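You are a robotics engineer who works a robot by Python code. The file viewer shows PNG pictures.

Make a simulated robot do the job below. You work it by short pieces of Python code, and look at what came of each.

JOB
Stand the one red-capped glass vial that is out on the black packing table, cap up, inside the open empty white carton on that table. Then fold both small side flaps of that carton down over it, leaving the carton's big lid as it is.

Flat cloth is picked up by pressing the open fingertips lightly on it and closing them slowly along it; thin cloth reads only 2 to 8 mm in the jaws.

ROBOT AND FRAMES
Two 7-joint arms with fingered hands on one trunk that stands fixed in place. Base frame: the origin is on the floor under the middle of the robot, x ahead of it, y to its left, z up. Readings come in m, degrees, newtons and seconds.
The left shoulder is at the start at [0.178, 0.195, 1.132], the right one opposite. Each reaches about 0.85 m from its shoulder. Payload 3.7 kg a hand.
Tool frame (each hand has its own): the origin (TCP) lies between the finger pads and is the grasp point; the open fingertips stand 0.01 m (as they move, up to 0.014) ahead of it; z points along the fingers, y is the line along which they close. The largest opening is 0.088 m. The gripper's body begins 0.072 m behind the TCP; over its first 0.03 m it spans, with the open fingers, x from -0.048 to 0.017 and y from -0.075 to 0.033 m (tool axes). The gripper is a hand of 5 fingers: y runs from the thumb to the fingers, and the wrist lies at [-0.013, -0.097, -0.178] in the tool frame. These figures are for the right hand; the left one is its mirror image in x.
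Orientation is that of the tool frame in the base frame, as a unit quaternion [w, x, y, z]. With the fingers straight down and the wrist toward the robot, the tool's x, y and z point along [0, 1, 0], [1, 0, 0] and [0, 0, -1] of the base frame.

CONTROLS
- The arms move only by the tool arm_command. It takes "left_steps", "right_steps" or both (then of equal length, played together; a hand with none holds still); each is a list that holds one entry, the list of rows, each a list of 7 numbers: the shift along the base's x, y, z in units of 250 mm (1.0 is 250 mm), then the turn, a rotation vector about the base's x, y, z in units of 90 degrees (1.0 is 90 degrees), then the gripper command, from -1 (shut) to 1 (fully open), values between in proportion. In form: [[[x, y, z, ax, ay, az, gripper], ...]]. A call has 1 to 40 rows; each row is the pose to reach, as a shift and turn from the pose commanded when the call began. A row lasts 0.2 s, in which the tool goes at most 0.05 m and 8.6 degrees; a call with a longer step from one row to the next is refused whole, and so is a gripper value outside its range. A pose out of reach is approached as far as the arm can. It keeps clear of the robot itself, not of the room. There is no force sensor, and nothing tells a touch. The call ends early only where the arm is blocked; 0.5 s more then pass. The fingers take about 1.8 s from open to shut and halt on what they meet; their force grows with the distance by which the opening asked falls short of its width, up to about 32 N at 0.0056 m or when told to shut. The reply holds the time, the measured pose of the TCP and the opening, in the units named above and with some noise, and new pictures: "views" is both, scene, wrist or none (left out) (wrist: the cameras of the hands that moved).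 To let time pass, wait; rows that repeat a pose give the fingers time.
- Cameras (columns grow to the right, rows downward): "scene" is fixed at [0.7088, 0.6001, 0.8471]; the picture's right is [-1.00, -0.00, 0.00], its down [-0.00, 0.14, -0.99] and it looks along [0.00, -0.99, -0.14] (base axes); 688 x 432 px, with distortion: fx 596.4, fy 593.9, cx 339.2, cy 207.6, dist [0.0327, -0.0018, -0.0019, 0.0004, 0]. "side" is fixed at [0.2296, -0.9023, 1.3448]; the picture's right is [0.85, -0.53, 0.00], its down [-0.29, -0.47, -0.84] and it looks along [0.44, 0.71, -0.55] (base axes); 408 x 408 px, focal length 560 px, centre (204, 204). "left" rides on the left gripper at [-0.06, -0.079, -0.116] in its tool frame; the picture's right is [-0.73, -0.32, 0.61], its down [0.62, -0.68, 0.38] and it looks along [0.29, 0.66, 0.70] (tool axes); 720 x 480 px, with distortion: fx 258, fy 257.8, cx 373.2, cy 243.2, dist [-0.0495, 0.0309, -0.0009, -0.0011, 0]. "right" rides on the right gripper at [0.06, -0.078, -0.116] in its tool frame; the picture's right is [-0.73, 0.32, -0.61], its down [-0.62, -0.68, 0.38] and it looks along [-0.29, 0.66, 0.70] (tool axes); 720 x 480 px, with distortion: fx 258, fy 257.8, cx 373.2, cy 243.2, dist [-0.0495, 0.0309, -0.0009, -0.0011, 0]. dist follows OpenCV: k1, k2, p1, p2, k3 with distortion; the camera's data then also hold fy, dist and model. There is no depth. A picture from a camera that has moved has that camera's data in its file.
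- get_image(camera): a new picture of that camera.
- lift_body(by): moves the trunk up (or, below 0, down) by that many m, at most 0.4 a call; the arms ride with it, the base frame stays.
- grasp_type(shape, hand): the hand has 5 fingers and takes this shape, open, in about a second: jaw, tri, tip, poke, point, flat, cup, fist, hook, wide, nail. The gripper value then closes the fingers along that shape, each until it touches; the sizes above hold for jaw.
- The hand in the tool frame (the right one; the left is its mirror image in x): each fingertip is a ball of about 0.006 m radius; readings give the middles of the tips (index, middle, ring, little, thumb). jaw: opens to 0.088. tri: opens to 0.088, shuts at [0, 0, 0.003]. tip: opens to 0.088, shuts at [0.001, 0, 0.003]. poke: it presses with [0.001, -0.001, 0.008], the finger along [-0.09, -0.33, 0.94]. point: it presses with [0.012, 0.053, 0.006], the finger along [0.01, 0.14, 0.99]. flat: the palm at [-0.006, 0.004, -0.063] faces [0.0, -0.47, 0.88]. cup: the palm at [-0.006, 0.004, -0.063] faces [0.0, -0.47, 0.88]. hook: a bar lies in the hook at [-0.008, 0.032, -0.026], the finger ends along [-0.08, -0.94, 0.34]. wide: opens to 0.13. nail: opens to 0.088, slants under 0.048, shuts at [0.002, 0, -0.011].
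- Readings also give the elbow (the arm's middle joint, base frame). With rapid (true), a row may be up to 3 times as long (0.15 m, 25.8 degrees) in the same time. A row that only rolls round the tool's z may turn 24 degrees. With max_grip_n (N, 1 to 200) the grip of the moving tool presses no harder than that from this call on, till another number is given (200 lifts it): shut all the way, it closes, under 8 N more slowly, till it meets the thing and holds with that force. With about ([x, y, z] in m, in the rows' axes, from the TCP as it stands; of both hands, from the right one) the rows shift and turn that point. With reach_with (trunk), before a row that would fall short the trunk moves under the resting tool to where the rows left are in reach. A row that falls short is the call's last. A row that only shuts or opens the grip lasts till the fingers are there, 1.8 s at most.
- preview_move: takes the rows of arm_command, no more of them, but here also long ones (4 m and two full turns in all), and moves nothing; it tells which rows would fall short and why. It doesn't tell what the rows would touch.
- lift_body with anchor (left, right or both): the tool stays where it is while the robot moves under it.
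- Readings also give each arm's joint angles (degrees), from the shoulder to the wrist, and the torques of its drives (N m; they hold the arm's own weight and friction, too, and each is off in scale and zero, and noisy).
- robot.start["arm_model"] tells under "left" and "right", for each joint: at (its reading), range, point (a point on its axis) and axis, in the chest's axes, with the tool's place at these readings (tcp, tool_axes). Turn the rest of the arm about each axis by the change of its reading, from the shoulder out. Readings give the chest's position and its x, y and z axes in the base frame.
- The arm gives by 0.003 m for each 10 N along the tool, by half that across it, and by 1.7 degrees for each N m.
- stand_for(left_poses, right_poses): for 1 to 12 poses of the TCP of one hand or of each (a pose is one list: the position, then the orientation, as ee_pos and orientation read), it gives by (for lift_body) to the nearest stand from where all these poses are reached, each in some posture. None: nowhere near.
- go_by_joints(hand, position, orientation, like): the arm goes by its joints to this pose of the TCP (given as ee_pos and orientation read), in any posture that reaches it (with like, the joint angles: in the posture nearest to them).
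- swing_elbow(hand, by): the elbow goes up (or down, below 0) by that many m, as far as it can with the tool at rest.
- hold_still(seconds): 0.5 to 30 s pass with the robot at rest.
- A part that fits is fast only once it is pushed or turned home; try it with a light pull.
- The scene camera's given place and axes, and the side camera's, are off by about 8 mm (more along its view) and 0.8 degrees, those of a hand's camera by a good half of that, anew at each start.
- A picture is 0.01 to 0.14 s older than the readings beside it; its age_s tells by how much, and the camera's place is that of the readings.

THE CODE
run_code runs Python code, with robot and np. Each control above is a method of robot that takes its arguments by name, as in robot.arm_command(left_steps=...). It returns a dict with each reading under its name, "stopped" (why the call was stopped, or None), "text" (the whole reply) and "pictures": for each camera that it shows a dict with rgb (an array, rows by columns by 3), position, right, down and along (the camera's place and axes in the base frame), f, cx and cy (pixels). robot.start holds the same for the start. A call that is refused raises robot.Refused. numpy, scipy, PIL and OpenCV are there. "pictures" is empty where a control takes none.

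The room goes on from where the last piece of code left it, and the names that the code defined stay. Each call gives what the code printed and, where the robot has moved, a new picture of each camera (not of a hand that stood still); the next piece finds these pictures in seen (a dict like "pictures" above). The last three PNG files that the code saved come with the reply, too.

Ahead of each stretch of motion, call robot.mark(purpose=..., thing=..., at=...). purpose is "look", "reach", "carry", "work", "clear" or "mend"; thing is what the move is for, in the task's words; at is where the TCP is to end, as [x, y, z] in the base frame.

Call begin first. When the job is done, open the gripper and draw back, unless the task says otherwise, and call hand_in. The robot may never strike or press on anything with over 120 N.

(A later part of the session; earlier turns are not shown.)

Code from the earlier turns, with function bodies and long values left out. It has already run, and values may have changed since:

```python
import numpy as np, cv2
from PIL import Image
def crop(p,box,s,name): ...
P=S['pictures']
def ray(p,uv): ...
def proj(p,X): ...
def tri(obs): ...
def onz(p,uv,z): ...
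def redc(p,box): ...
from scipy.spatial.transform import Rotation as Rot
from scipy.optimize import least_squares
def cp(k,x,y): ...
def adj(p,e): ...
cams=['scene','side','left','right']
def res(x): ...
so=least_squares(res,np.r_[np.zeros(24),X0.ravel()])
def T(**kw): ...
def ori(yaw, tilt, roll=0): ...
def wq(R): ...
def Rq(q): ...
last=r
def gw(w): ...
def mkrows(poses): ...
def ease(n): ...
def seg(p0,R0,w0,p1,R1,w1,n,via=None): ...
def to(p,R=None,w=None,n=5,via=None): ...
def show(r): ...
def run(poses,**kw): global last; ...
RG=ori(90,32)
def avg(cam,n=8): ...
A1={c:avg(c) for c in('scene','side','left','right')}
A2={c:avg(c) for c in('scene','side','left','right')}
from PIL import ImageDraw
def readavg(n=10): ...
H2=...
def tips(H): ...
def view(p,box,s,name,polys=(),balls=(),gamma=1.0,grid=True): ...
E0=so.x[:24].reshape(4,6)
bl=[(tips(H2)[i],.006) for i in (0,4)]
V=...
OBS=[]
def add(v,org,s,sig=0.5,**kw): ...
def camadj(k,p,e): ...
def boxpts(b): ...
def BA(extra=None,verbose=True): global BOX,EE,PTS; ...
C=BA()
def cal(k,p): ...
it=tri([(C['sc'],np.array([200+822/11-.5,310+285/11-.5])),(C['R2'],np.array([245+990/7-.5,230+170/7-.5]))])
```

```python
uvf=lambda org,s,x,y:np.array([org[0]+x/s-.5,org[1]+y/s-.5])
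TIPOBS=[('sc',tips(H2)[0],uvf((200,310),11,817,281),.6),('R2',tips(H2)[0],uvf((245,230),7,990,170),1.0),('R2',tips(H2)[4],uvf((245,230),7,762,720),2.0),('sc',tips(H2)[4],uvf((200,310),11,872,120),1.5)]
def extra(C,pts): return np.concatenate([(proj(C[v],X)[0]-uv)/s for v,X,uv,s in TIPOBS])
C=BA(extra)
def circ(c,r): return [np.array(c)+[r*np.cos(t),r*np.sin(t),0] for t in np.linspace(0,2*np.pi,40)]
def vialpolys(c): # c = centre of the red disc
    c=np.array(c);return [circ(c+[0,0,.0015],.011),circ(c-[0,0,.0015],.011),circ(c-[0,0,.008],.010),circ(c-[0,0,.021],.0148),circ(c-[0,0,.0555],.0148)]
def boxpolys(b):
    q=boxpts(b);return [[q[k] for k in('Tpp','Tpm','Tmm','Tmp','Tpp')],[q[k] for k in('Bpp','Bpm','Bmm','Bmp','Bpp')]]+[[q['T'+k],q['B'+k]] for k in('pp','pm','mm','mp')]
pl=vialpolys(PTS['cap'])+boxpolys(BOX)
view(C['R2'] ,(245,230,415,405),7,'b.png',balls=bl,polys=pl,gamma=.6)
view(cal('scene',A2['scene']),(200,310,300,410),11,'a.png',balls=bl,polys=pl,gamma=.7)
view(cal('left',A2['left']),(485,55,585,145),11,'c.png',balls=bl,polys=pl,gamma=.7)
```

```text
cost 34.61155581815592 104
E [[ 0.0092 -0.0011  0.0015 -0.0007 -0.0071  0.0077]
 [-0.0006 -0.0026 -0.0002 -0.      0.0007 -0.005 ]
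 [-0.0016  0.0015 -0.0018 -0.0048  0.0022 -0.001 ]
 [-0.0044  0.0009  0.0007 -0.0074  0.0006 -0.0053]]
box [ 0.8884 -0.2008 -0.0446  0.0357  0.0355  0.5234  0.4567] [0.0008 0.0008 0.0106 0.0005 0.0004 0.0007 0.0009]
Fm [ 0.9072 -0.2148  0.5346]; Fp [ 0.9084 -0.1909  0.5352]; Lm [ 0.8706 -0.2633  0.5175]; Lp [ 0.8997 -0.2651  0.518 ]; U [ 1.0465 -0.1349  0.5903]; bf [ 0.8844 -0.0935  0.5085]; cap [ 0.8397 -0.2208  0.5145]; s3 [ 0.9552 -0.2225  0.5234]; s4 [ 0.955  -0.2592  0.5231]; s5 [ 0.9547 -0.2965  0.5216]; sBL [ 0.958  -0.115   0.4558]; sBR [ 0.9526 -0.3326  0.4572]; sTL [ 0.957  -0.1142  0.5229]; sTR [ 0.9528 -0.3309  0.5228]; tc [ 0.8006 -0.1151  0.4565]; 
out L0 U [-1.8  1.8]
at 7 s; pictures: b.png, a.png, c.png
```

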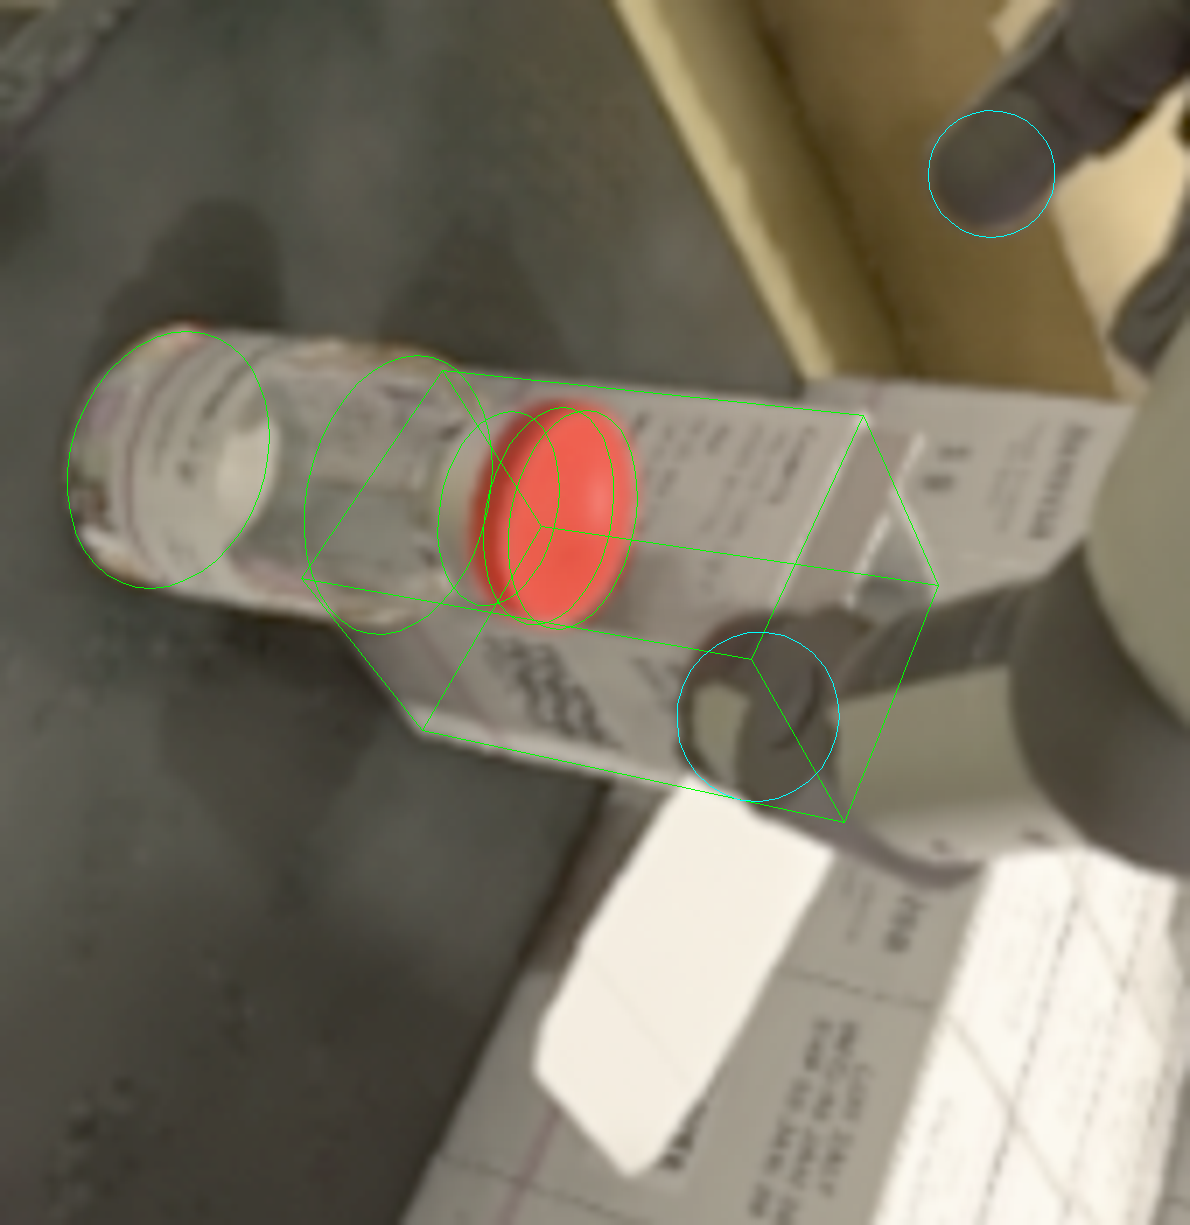

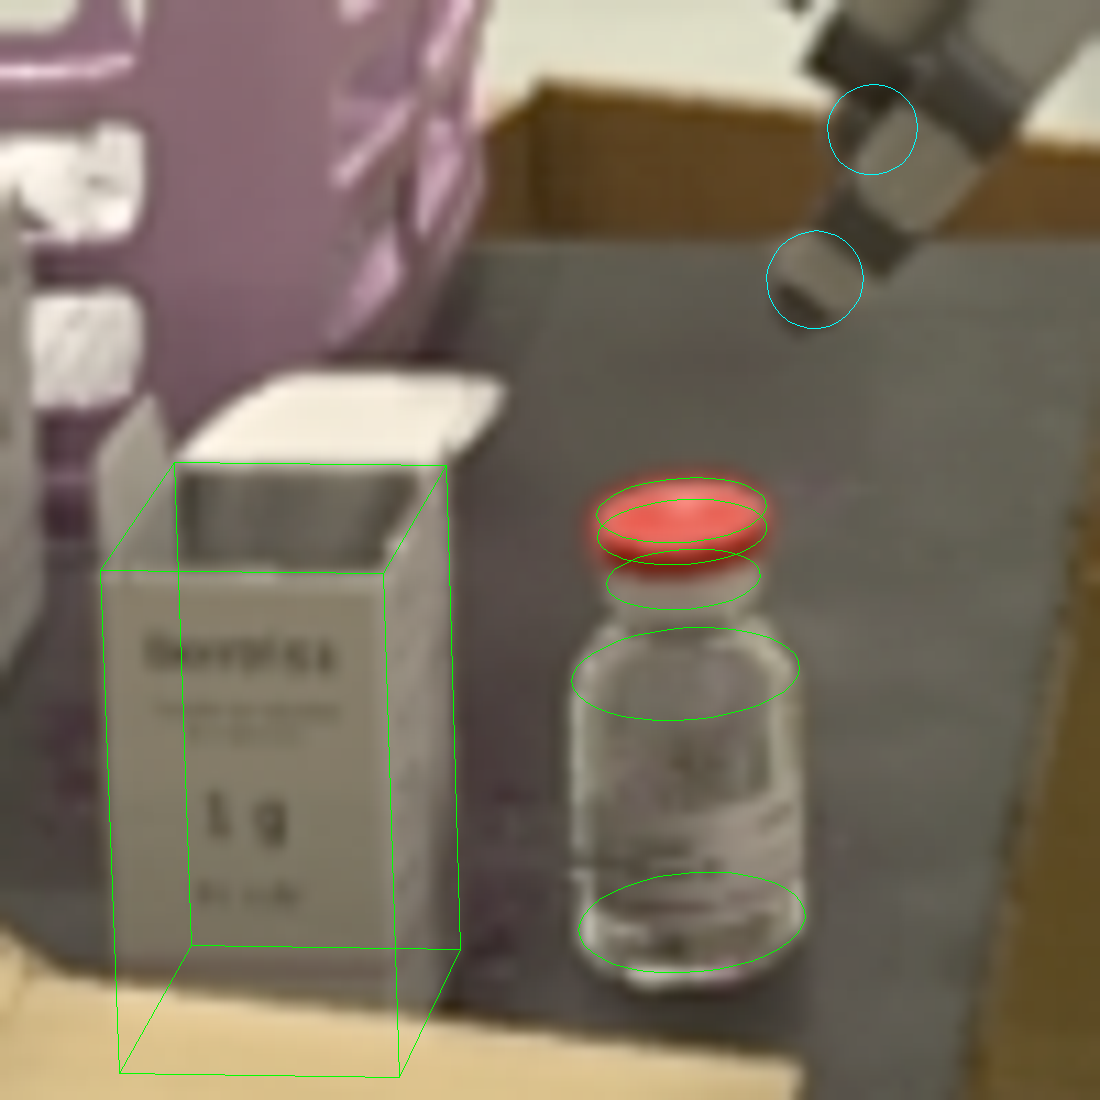

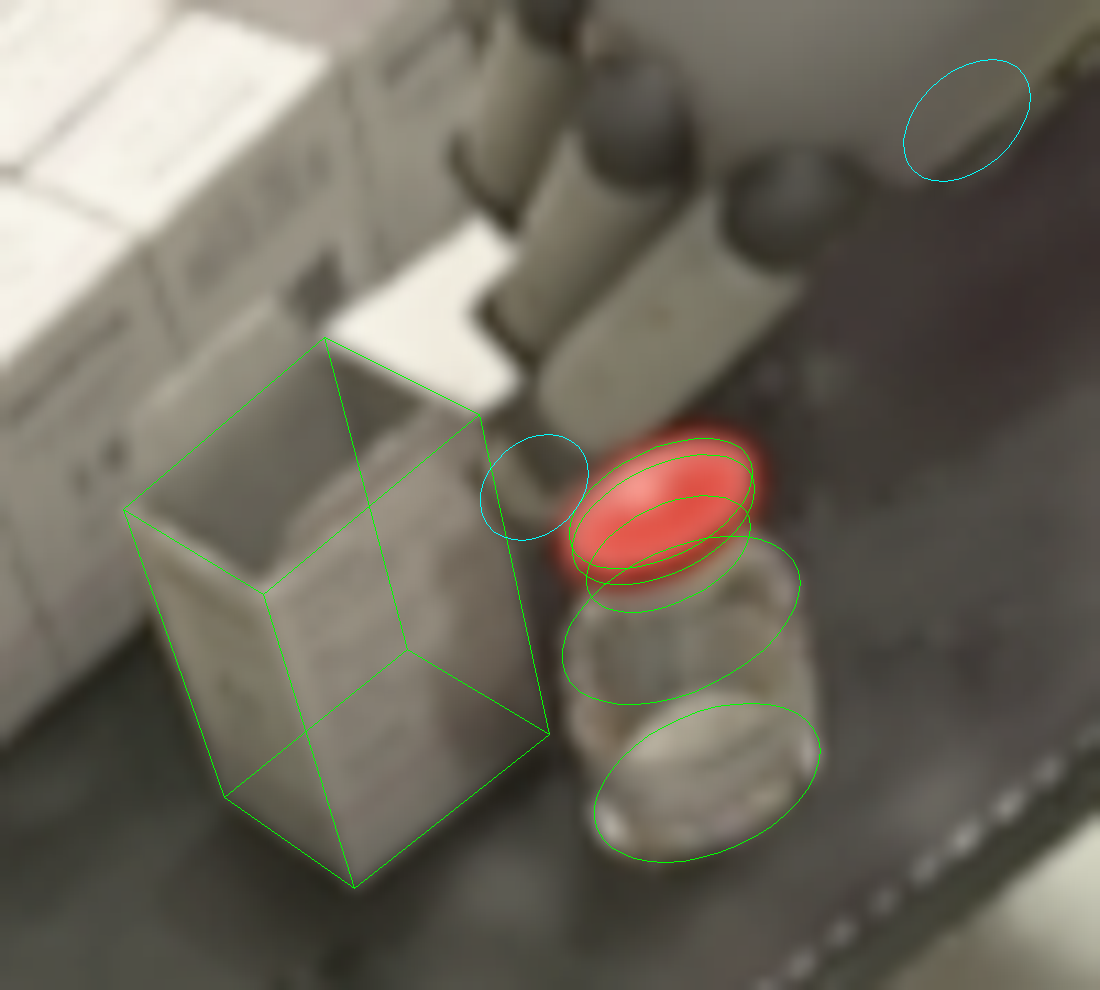

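```python
robot.mark(purpose="reach",thing="red-capped glass vial",at=[0.8373,-0.2214,0.5134])
r=run(to([0.8373,-0.2214,0.5134],w=0.036,n=6))
def H(r): return (np.array(r['right_ee_pos']),Rq(r['right_orientation']),np.array(r['right_fingertips']))
def look(pl=(),n=6,boxes=None):
    A={c:avg(c,n) for c in('scene','left','right')}
    t=tips(H(last));bl=[(t[i],.006) for i in (0,4)];print('tips',t[[0,4]].round(4),'mid',t[[0,4]].mean(0).round(4))
    b=boxes or {'scene':((200,310,300,410),10),'right':((260,230,430,400),6),'left':((485,55,585,145),10)}
    for c,nm in zip(('scene','right','left'),'abc'): view(cal(c,A[c]),*b[c],nm+'.png',balls=bl,polys=pl,gamma=.65)
    return A
A3=look(vialpolys(PTS['cap'])[:2]);H3=H(last)
```

```text
stopped None t 8.7
pos [0.8372, -0.2214, 0.5128] cmd [ 0.8373 -0.2214  0.5134] roterr [-0.08 -0.16 -0.14] open 0.036
tips [[0.0002, 0.024, 0.0031], [-0.007, -0.0026, -0.0402], [-0.0209, -0.0061, -0.0459], [-0.0318, -0.0079, -0.0512], [-0.0002, -0.0233, 0.0025]]
q [87.0, 34.8, -42.1, 63.6, 89.2, -46.6, -107.1] elbow [0.4601, -0.3665, 0.7529] tau [15.51, 7.18, 3.33, 2.34, 0.38, 0.46, 0.0] chest [0.2681, 0.0, 0.9916]
tips [[ 0.8387 -0.1974  0.51  ]
 [ 0.8386 -0.2447  0.5108]] mid [ 0.8387 -0.2211  0.5104]
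at 9 s; pictures: scene, right, side, a.png, b.png, c.png
```

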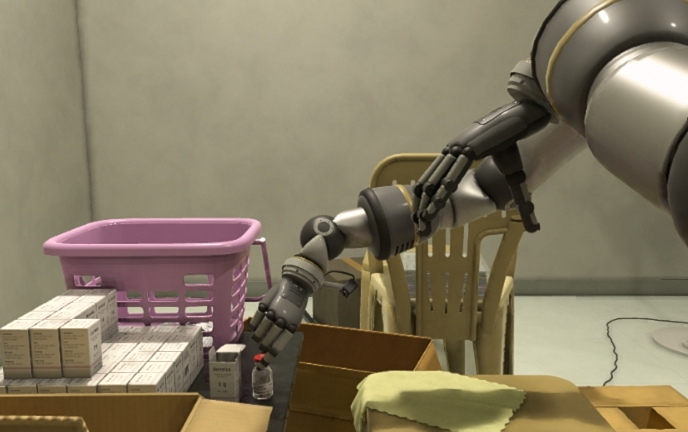

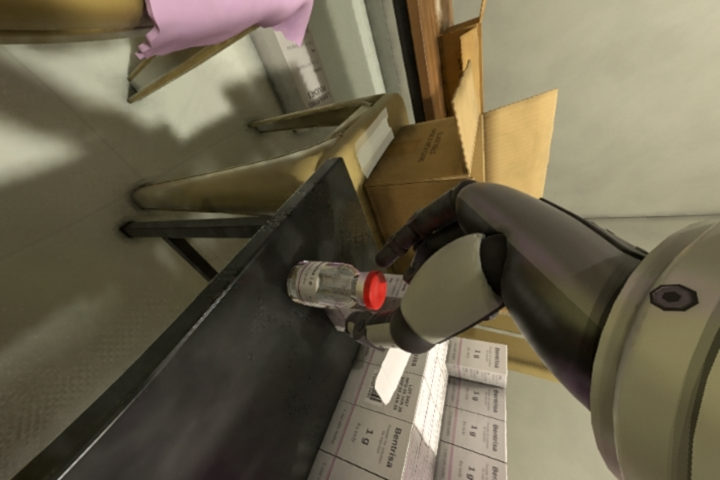

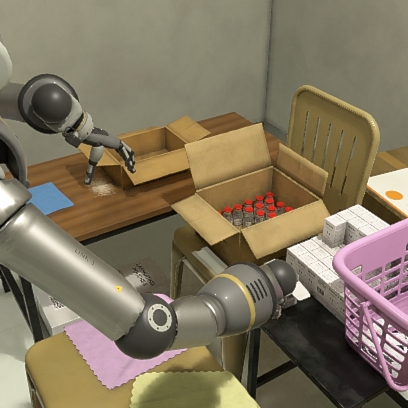

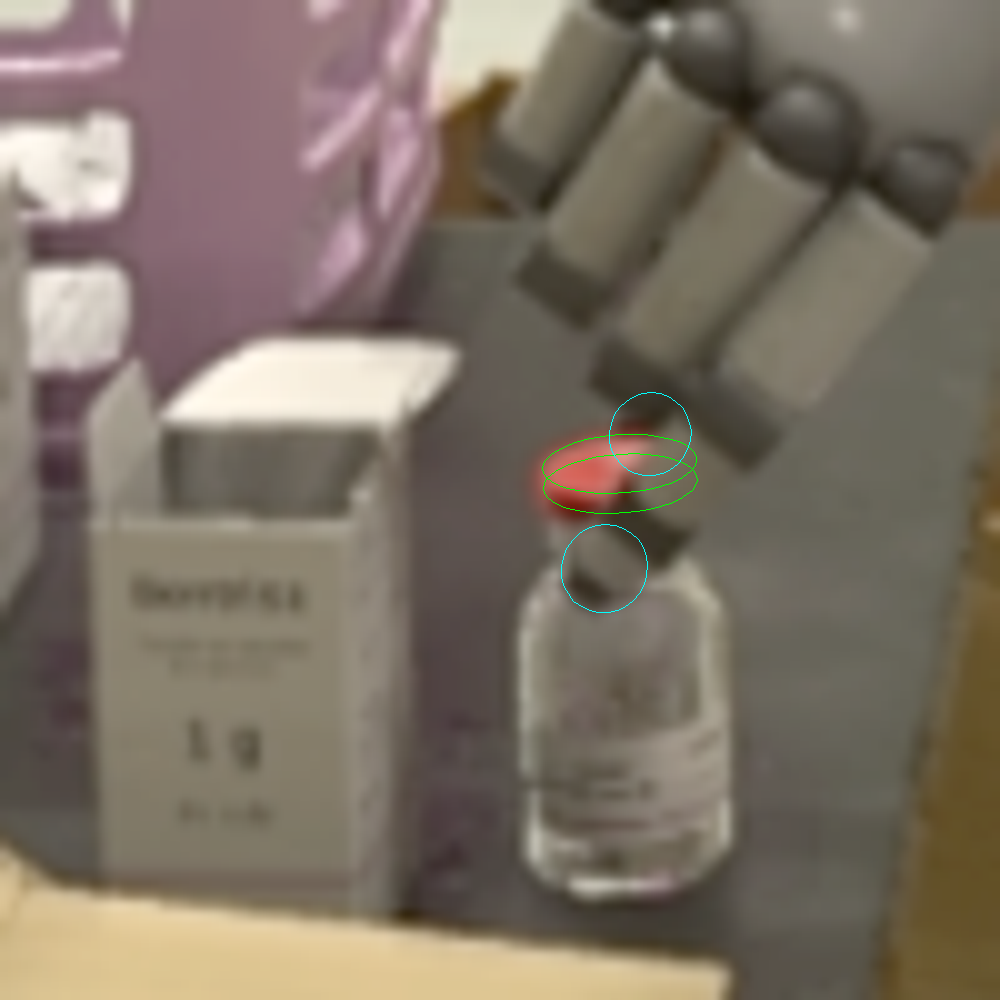

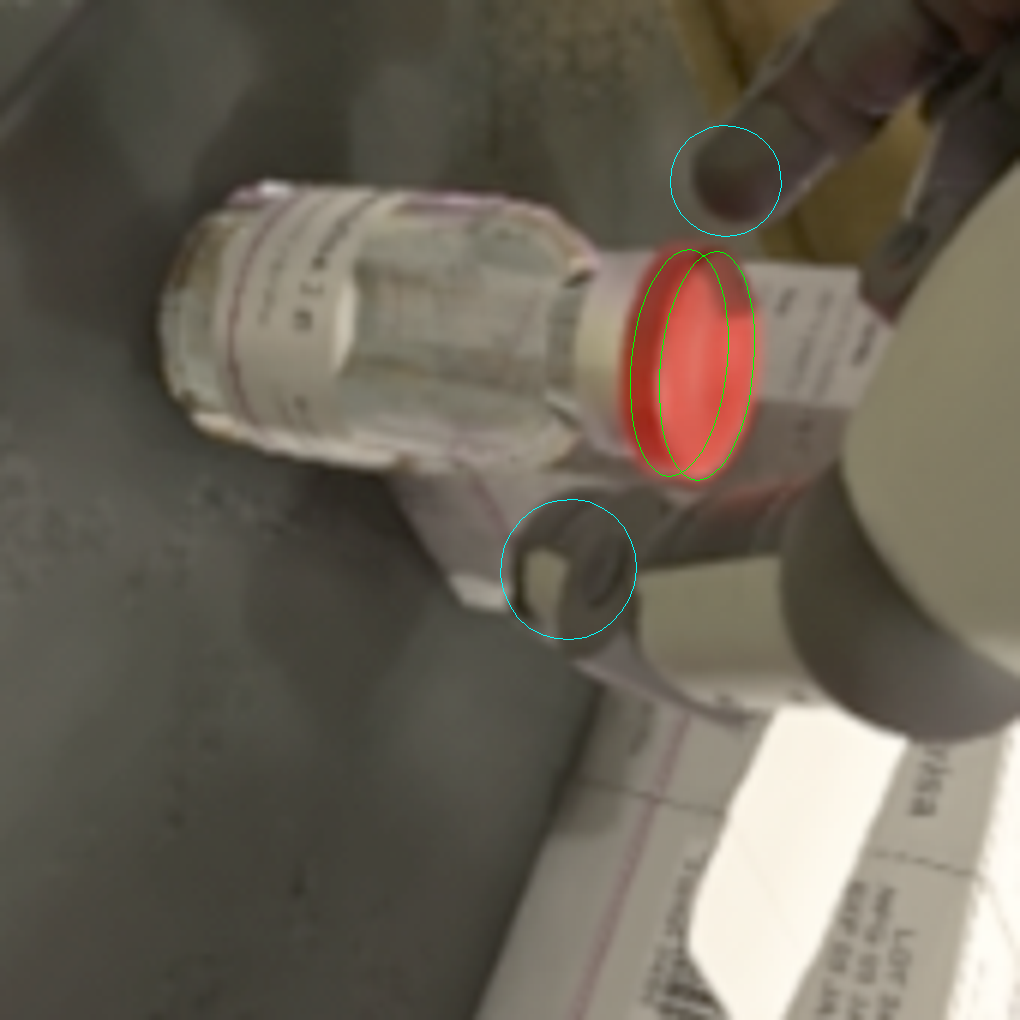

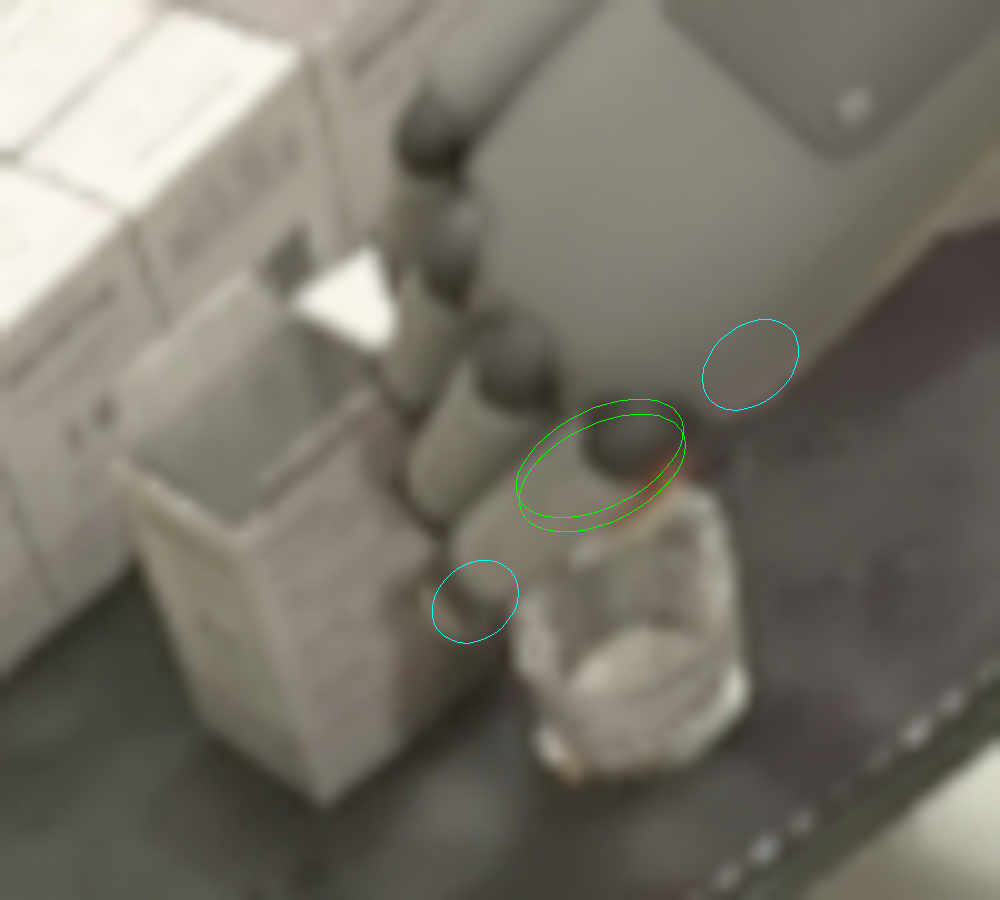

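```python
robot.mark(purpose="reach",thing="red-capped glass vial",at=[0.8386,-0.2212,0.5139])
pg=np.array([0.8386,-0.2212,0.5139])
r=run([(pg,RG,0.031),(pg,RG,0.026),(pg,RG,0.0)],max_grip_n=8)
A4=look(vialpolys(PTS['cap']));H4=H(last)
```

```text
stopped None t 10.2
pos [0.8385, -0.2197, 0.5139] cmd [ 0.8386 -0.2212  0.5139] roterr [-0.08 -0.16 -0.14] open 0.0225
tips [[0.0002, 0.0167, 0.0031], [-0.0069, -0.0031, -0.0395], [-0.0209, -0.0061, -0.0459], [-0.0299, -0.0053, -0.0515], [0.0001, -0.0168, 0.0021]]
q [87.3, 34.5, -42.1, 63.2, 89.1, -46.7, -107.2] elbow [0.4618, -0.3675, 0.7536] tau [15.92, 8.35, 3.56, 2.61, 0.46, 0.4, 0.01] chest [0.2681, 0.0, 0.9916]
tips [[ 0.84   -0.203   0.5111]
 [ 0.8395 -0.2365  0.5121]] mid [ 0.8398 -0.2198  0.5116]
at 10 s; pictures: scene, right, side, a.png, b.png, c.png
```

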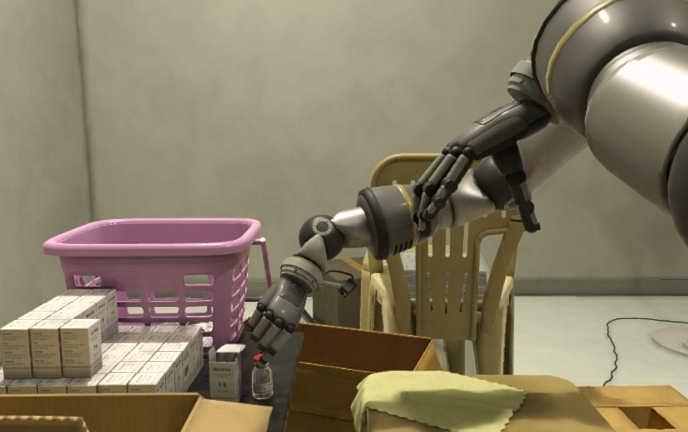

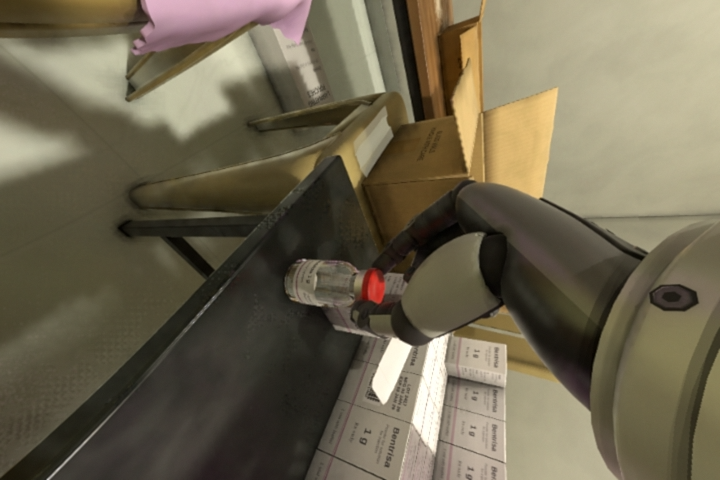

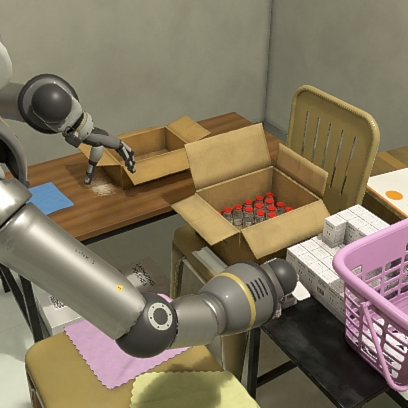

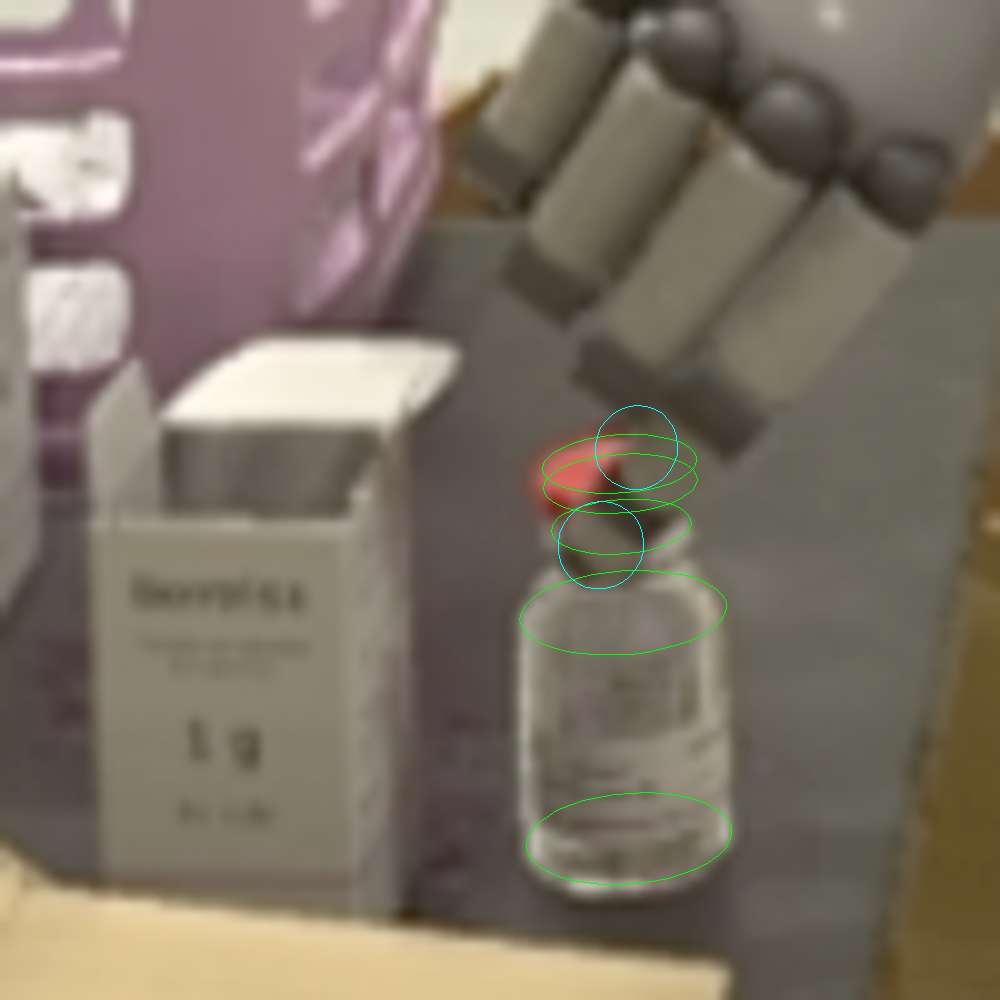

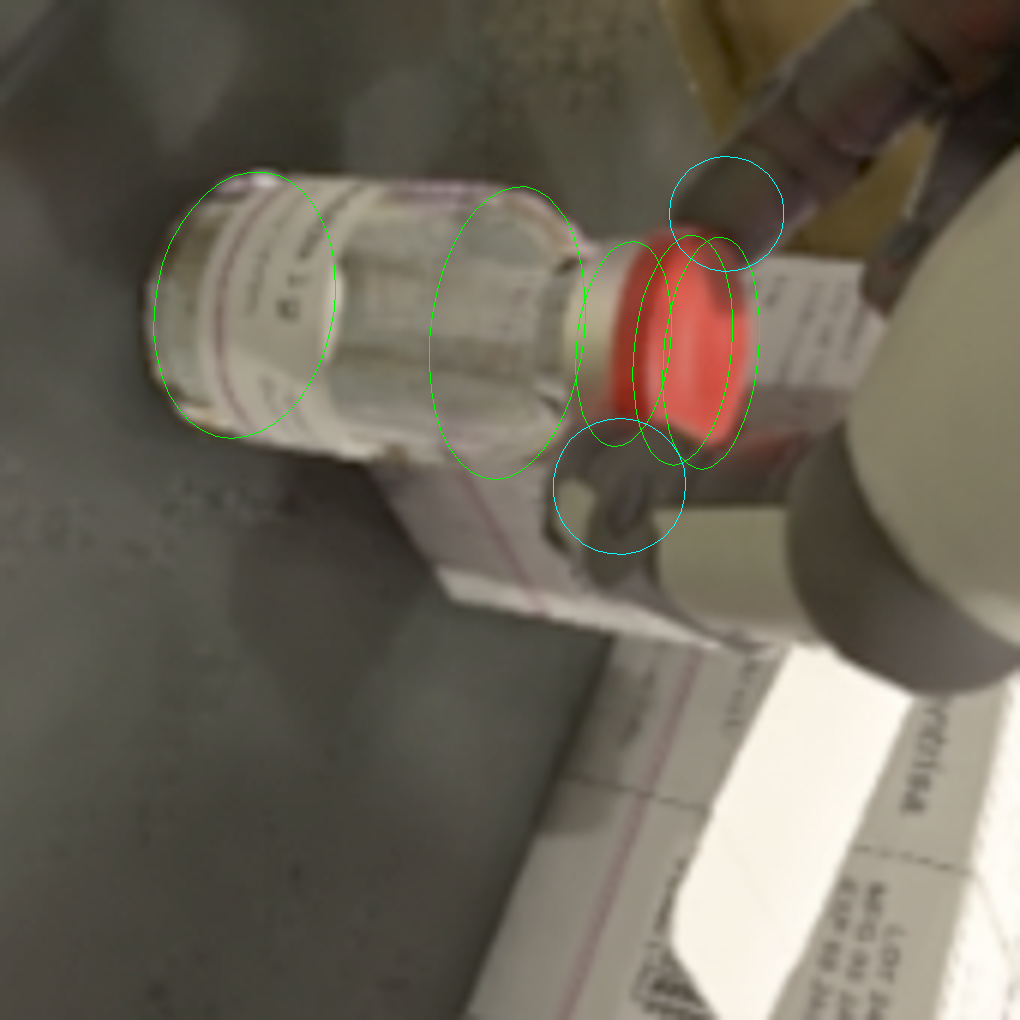

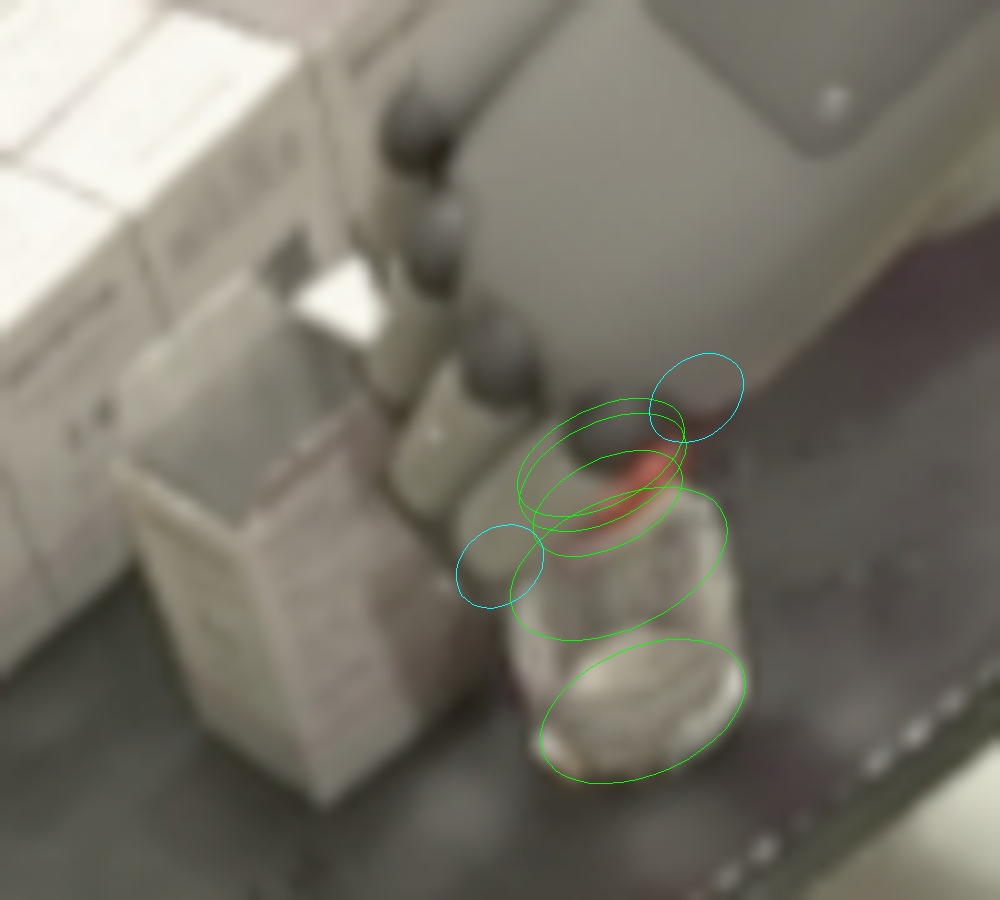

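```python
pa=np.array([0.8868,-0.2018,0.604])
robot.mark(purpose="carry",thing="red-capped glass vial",at=list(pa))
pts=[pg+[0,0,dz] for dz in (.004,.012,.026,.043,.060,.075)]+[pg+[.004,.0015,.086],pg+[.013,.005,.092],pg+[.025,.010,.094],pg+[.036,.0145,.0935],pg+[.044,.018,.092],pa]
poses=[(p,RG,0.0) for p in pts]
print(robot.preview_move(right_steps=[mkrows(poses)])['text'])
r=run(poses)
c0=PTS['cap']+(np.array(r['right_ee_pos'])-H4[0])
A5=look(vialpolys(c0)+boxpolys(BOX),boxes={'scene':((180,270,290,410),8),'right':((210,220,420,400),6),'left':((470,0,580,145),8)});H5=H(last)
```

```text
every row is in reach
right fingertips at the last pose, as now bent (base frame): [[0.889, -0.186, 0.602], [0.872, -0.205, 0.642], [0.88, -0.208, 0.655], [0.885, -0.208, 0.665], [0.888, -0.219, 0.603]]
stopped None t 13.1
pos [0.8868, -0.2018, 0.6061] cmd [ 0.8868 -0.2018  0.604 ] roterr [-0.08 -0.05 -0.14] open 0.0206
tips [[-0.0003, 0.0158, 0.0025], [-0.007, -0.0018, -0.0488], [-0.0209, -0.0042, -0.0544], [-0.0312, -0.0033, -0.0594], [-0.0015, -0.0147, 0.0024]]
q [97.9, 33.5, -43.5, 64.4, 85.2, -53.7, -96.7] elbow [0.5013, -0.3615, 0.7877] tau [18.0, 6.8, 3.89, 2.73, 0.39, 0.6, 0.04] chest [0.268, 0.0, 0.9921]
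tips [[ 0.8884 -0.186   0.6041]
 [ 0.8893 -0.2165  0.6049]] mid [ 0.8889 -0.2013  0.6045]
at 13 s; pictures: scene, right, side, a.png, b.png, c.png
```

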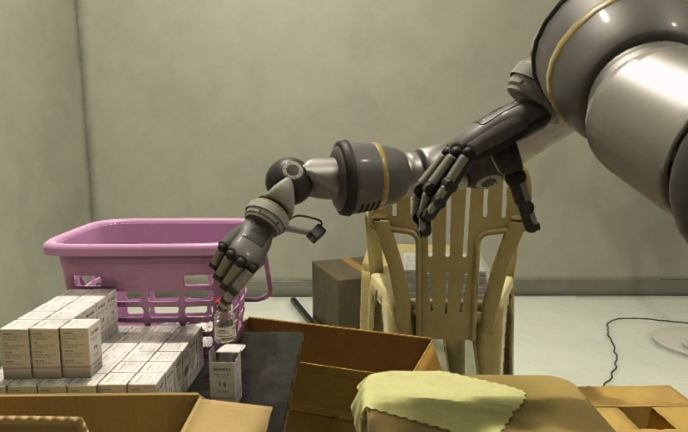

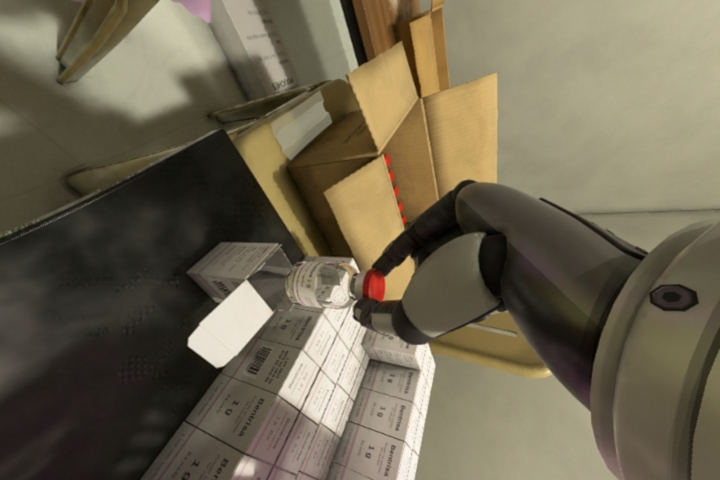

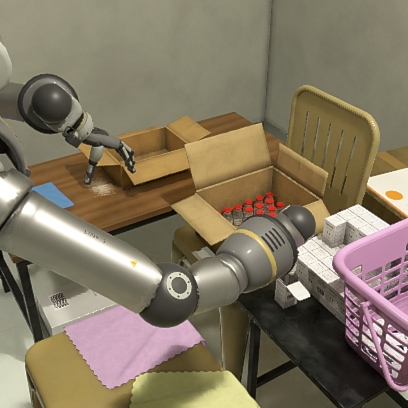

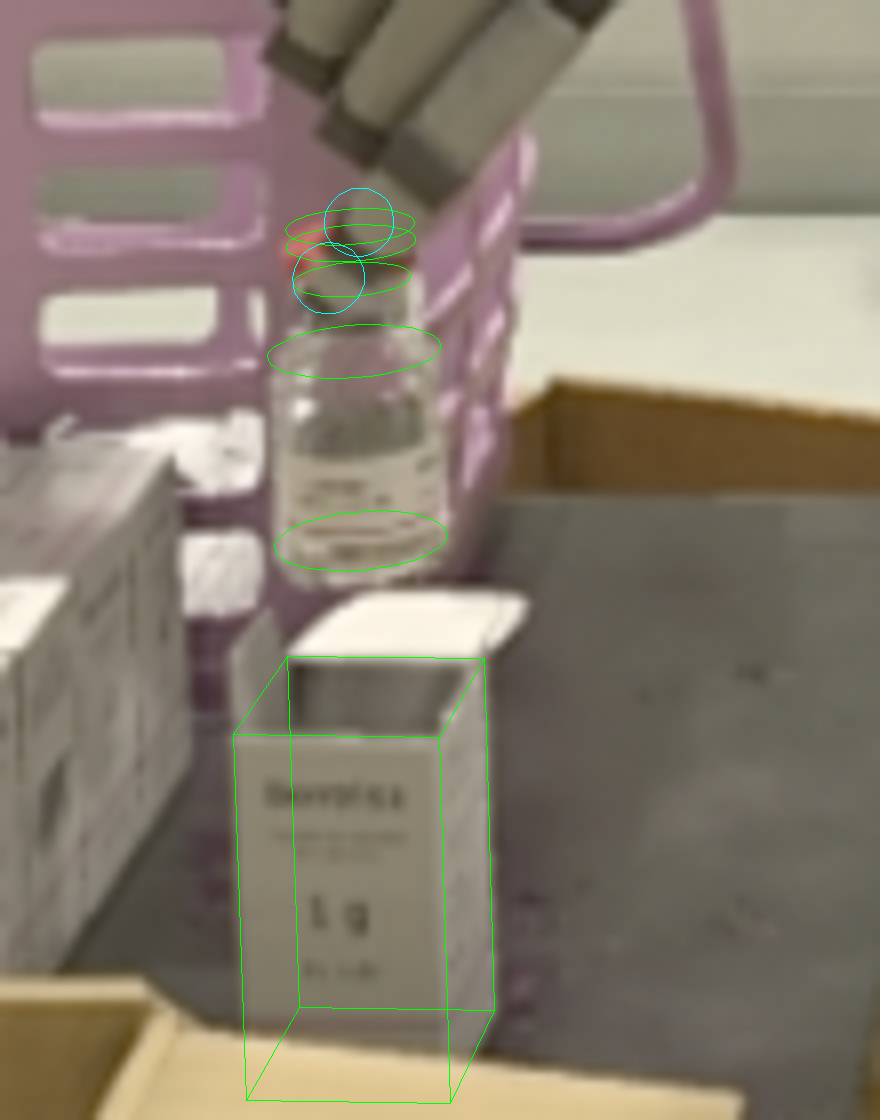

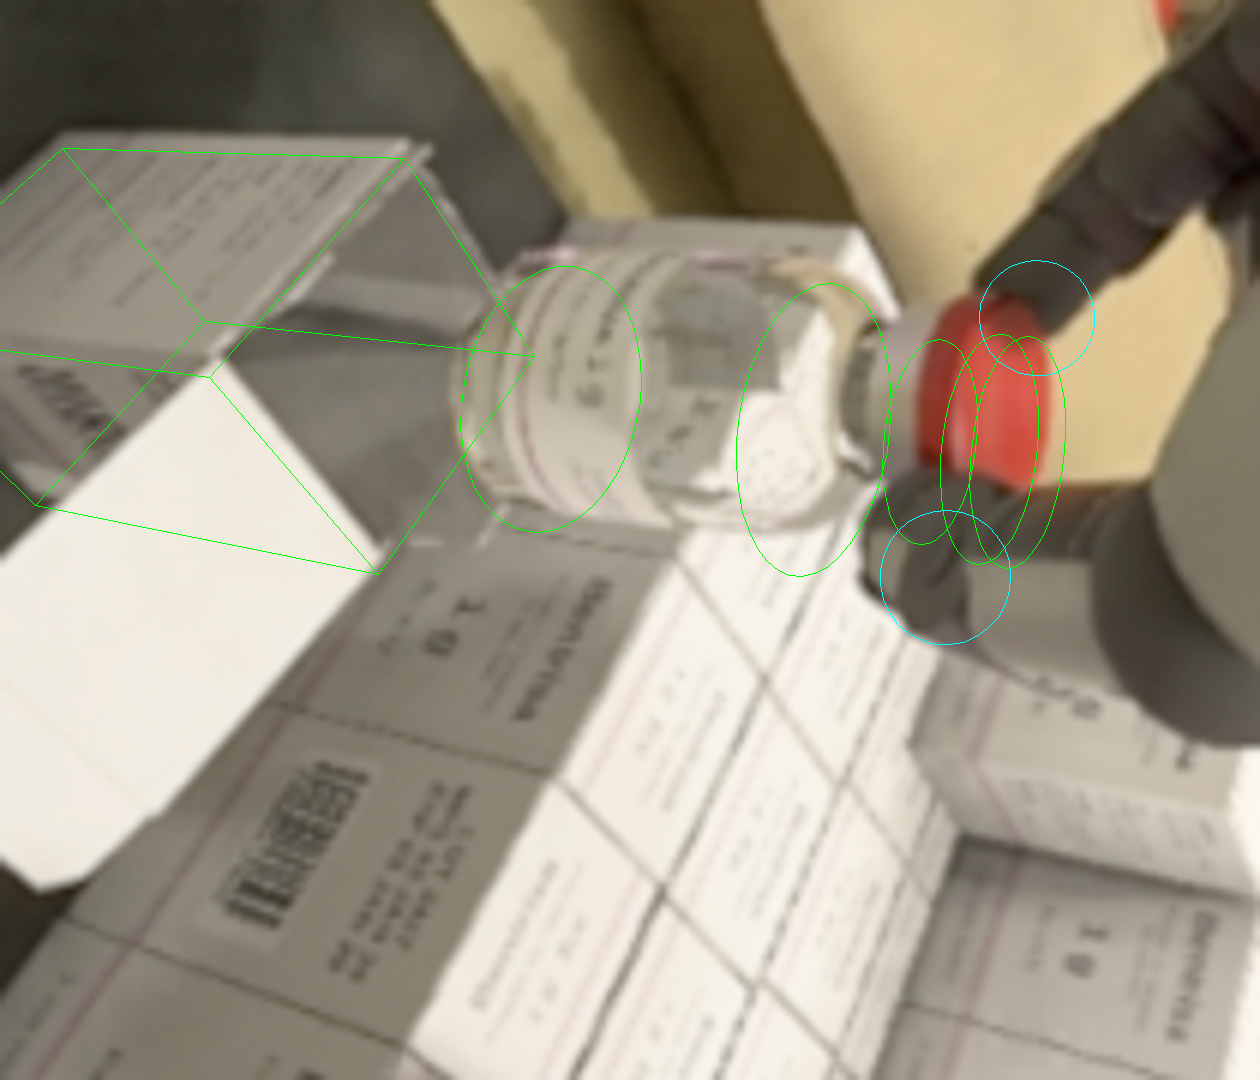

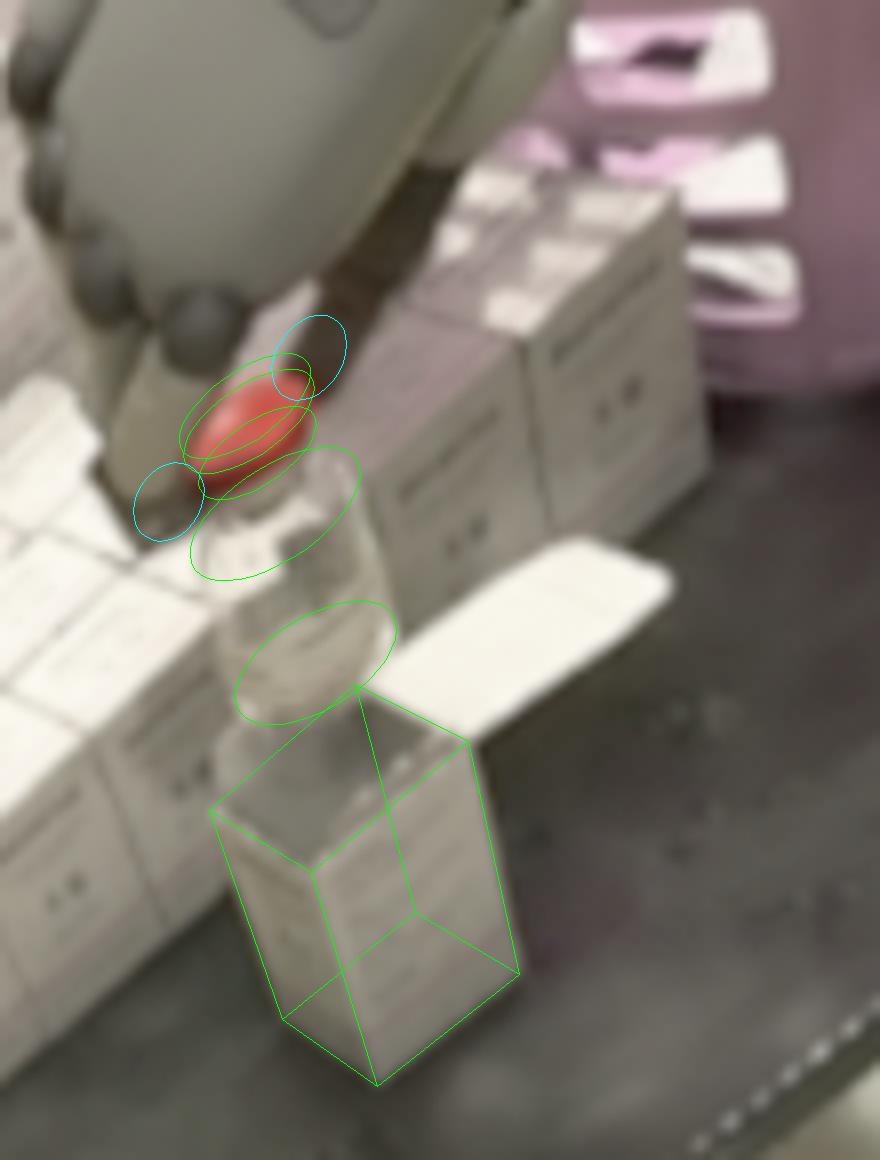

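```python
A5b={c:avg(c,10) for c in('scene','left','right','side')}
print(A5['right']['position'],A5b['right']['position'],[robot.get_image(camera='right')['pictures']['right']['position'] for i in range(3)])
print('cam from reading',H5[0]+H5[1].apply([.06,-.078,-.116]), H2[1].inv().apply(A2['right']['position']-H2[0]),H3[1].inv().apply(A3['right']['position']-H3[0]),H4[1].inv().apply(A4['right']['position']-H4[0]),H5[1].inv().apply(A5['right']['position']-H5[0]))
view(A5b['right'],(180,230,320,380),9,'a.png',gamma=.8)
view(A5b['right'],(275,240,405,340),10,'b.png',gamma=.8)
view(A5b['scene'],(200,290,260,385),14,'c.png',gamma=.8)
```

```text
[ 0.7736 -0.2783  0.6732] [ 0.7736 -0.2783  0.6732] [array([ 0.7736, -0.2783,  0.6732]), array([ 0.7736, -0.2783,  0.6732]), array([ 0.7736, -0.2783,  0.6732])]
cam from reading [ 0.77419791 -0.27943039  0.67269048] [ 0.05818656 -0.07906445 -0.1174269 ] [ 0.05728344 -0.07767217 -0.11857559] [ 0.05728936 -0.07886517 -0.11574244] [ 0.06023798 -0.07687179 -0.11675193]
at 13 s; pictures: a.png, b.png, c.png
```

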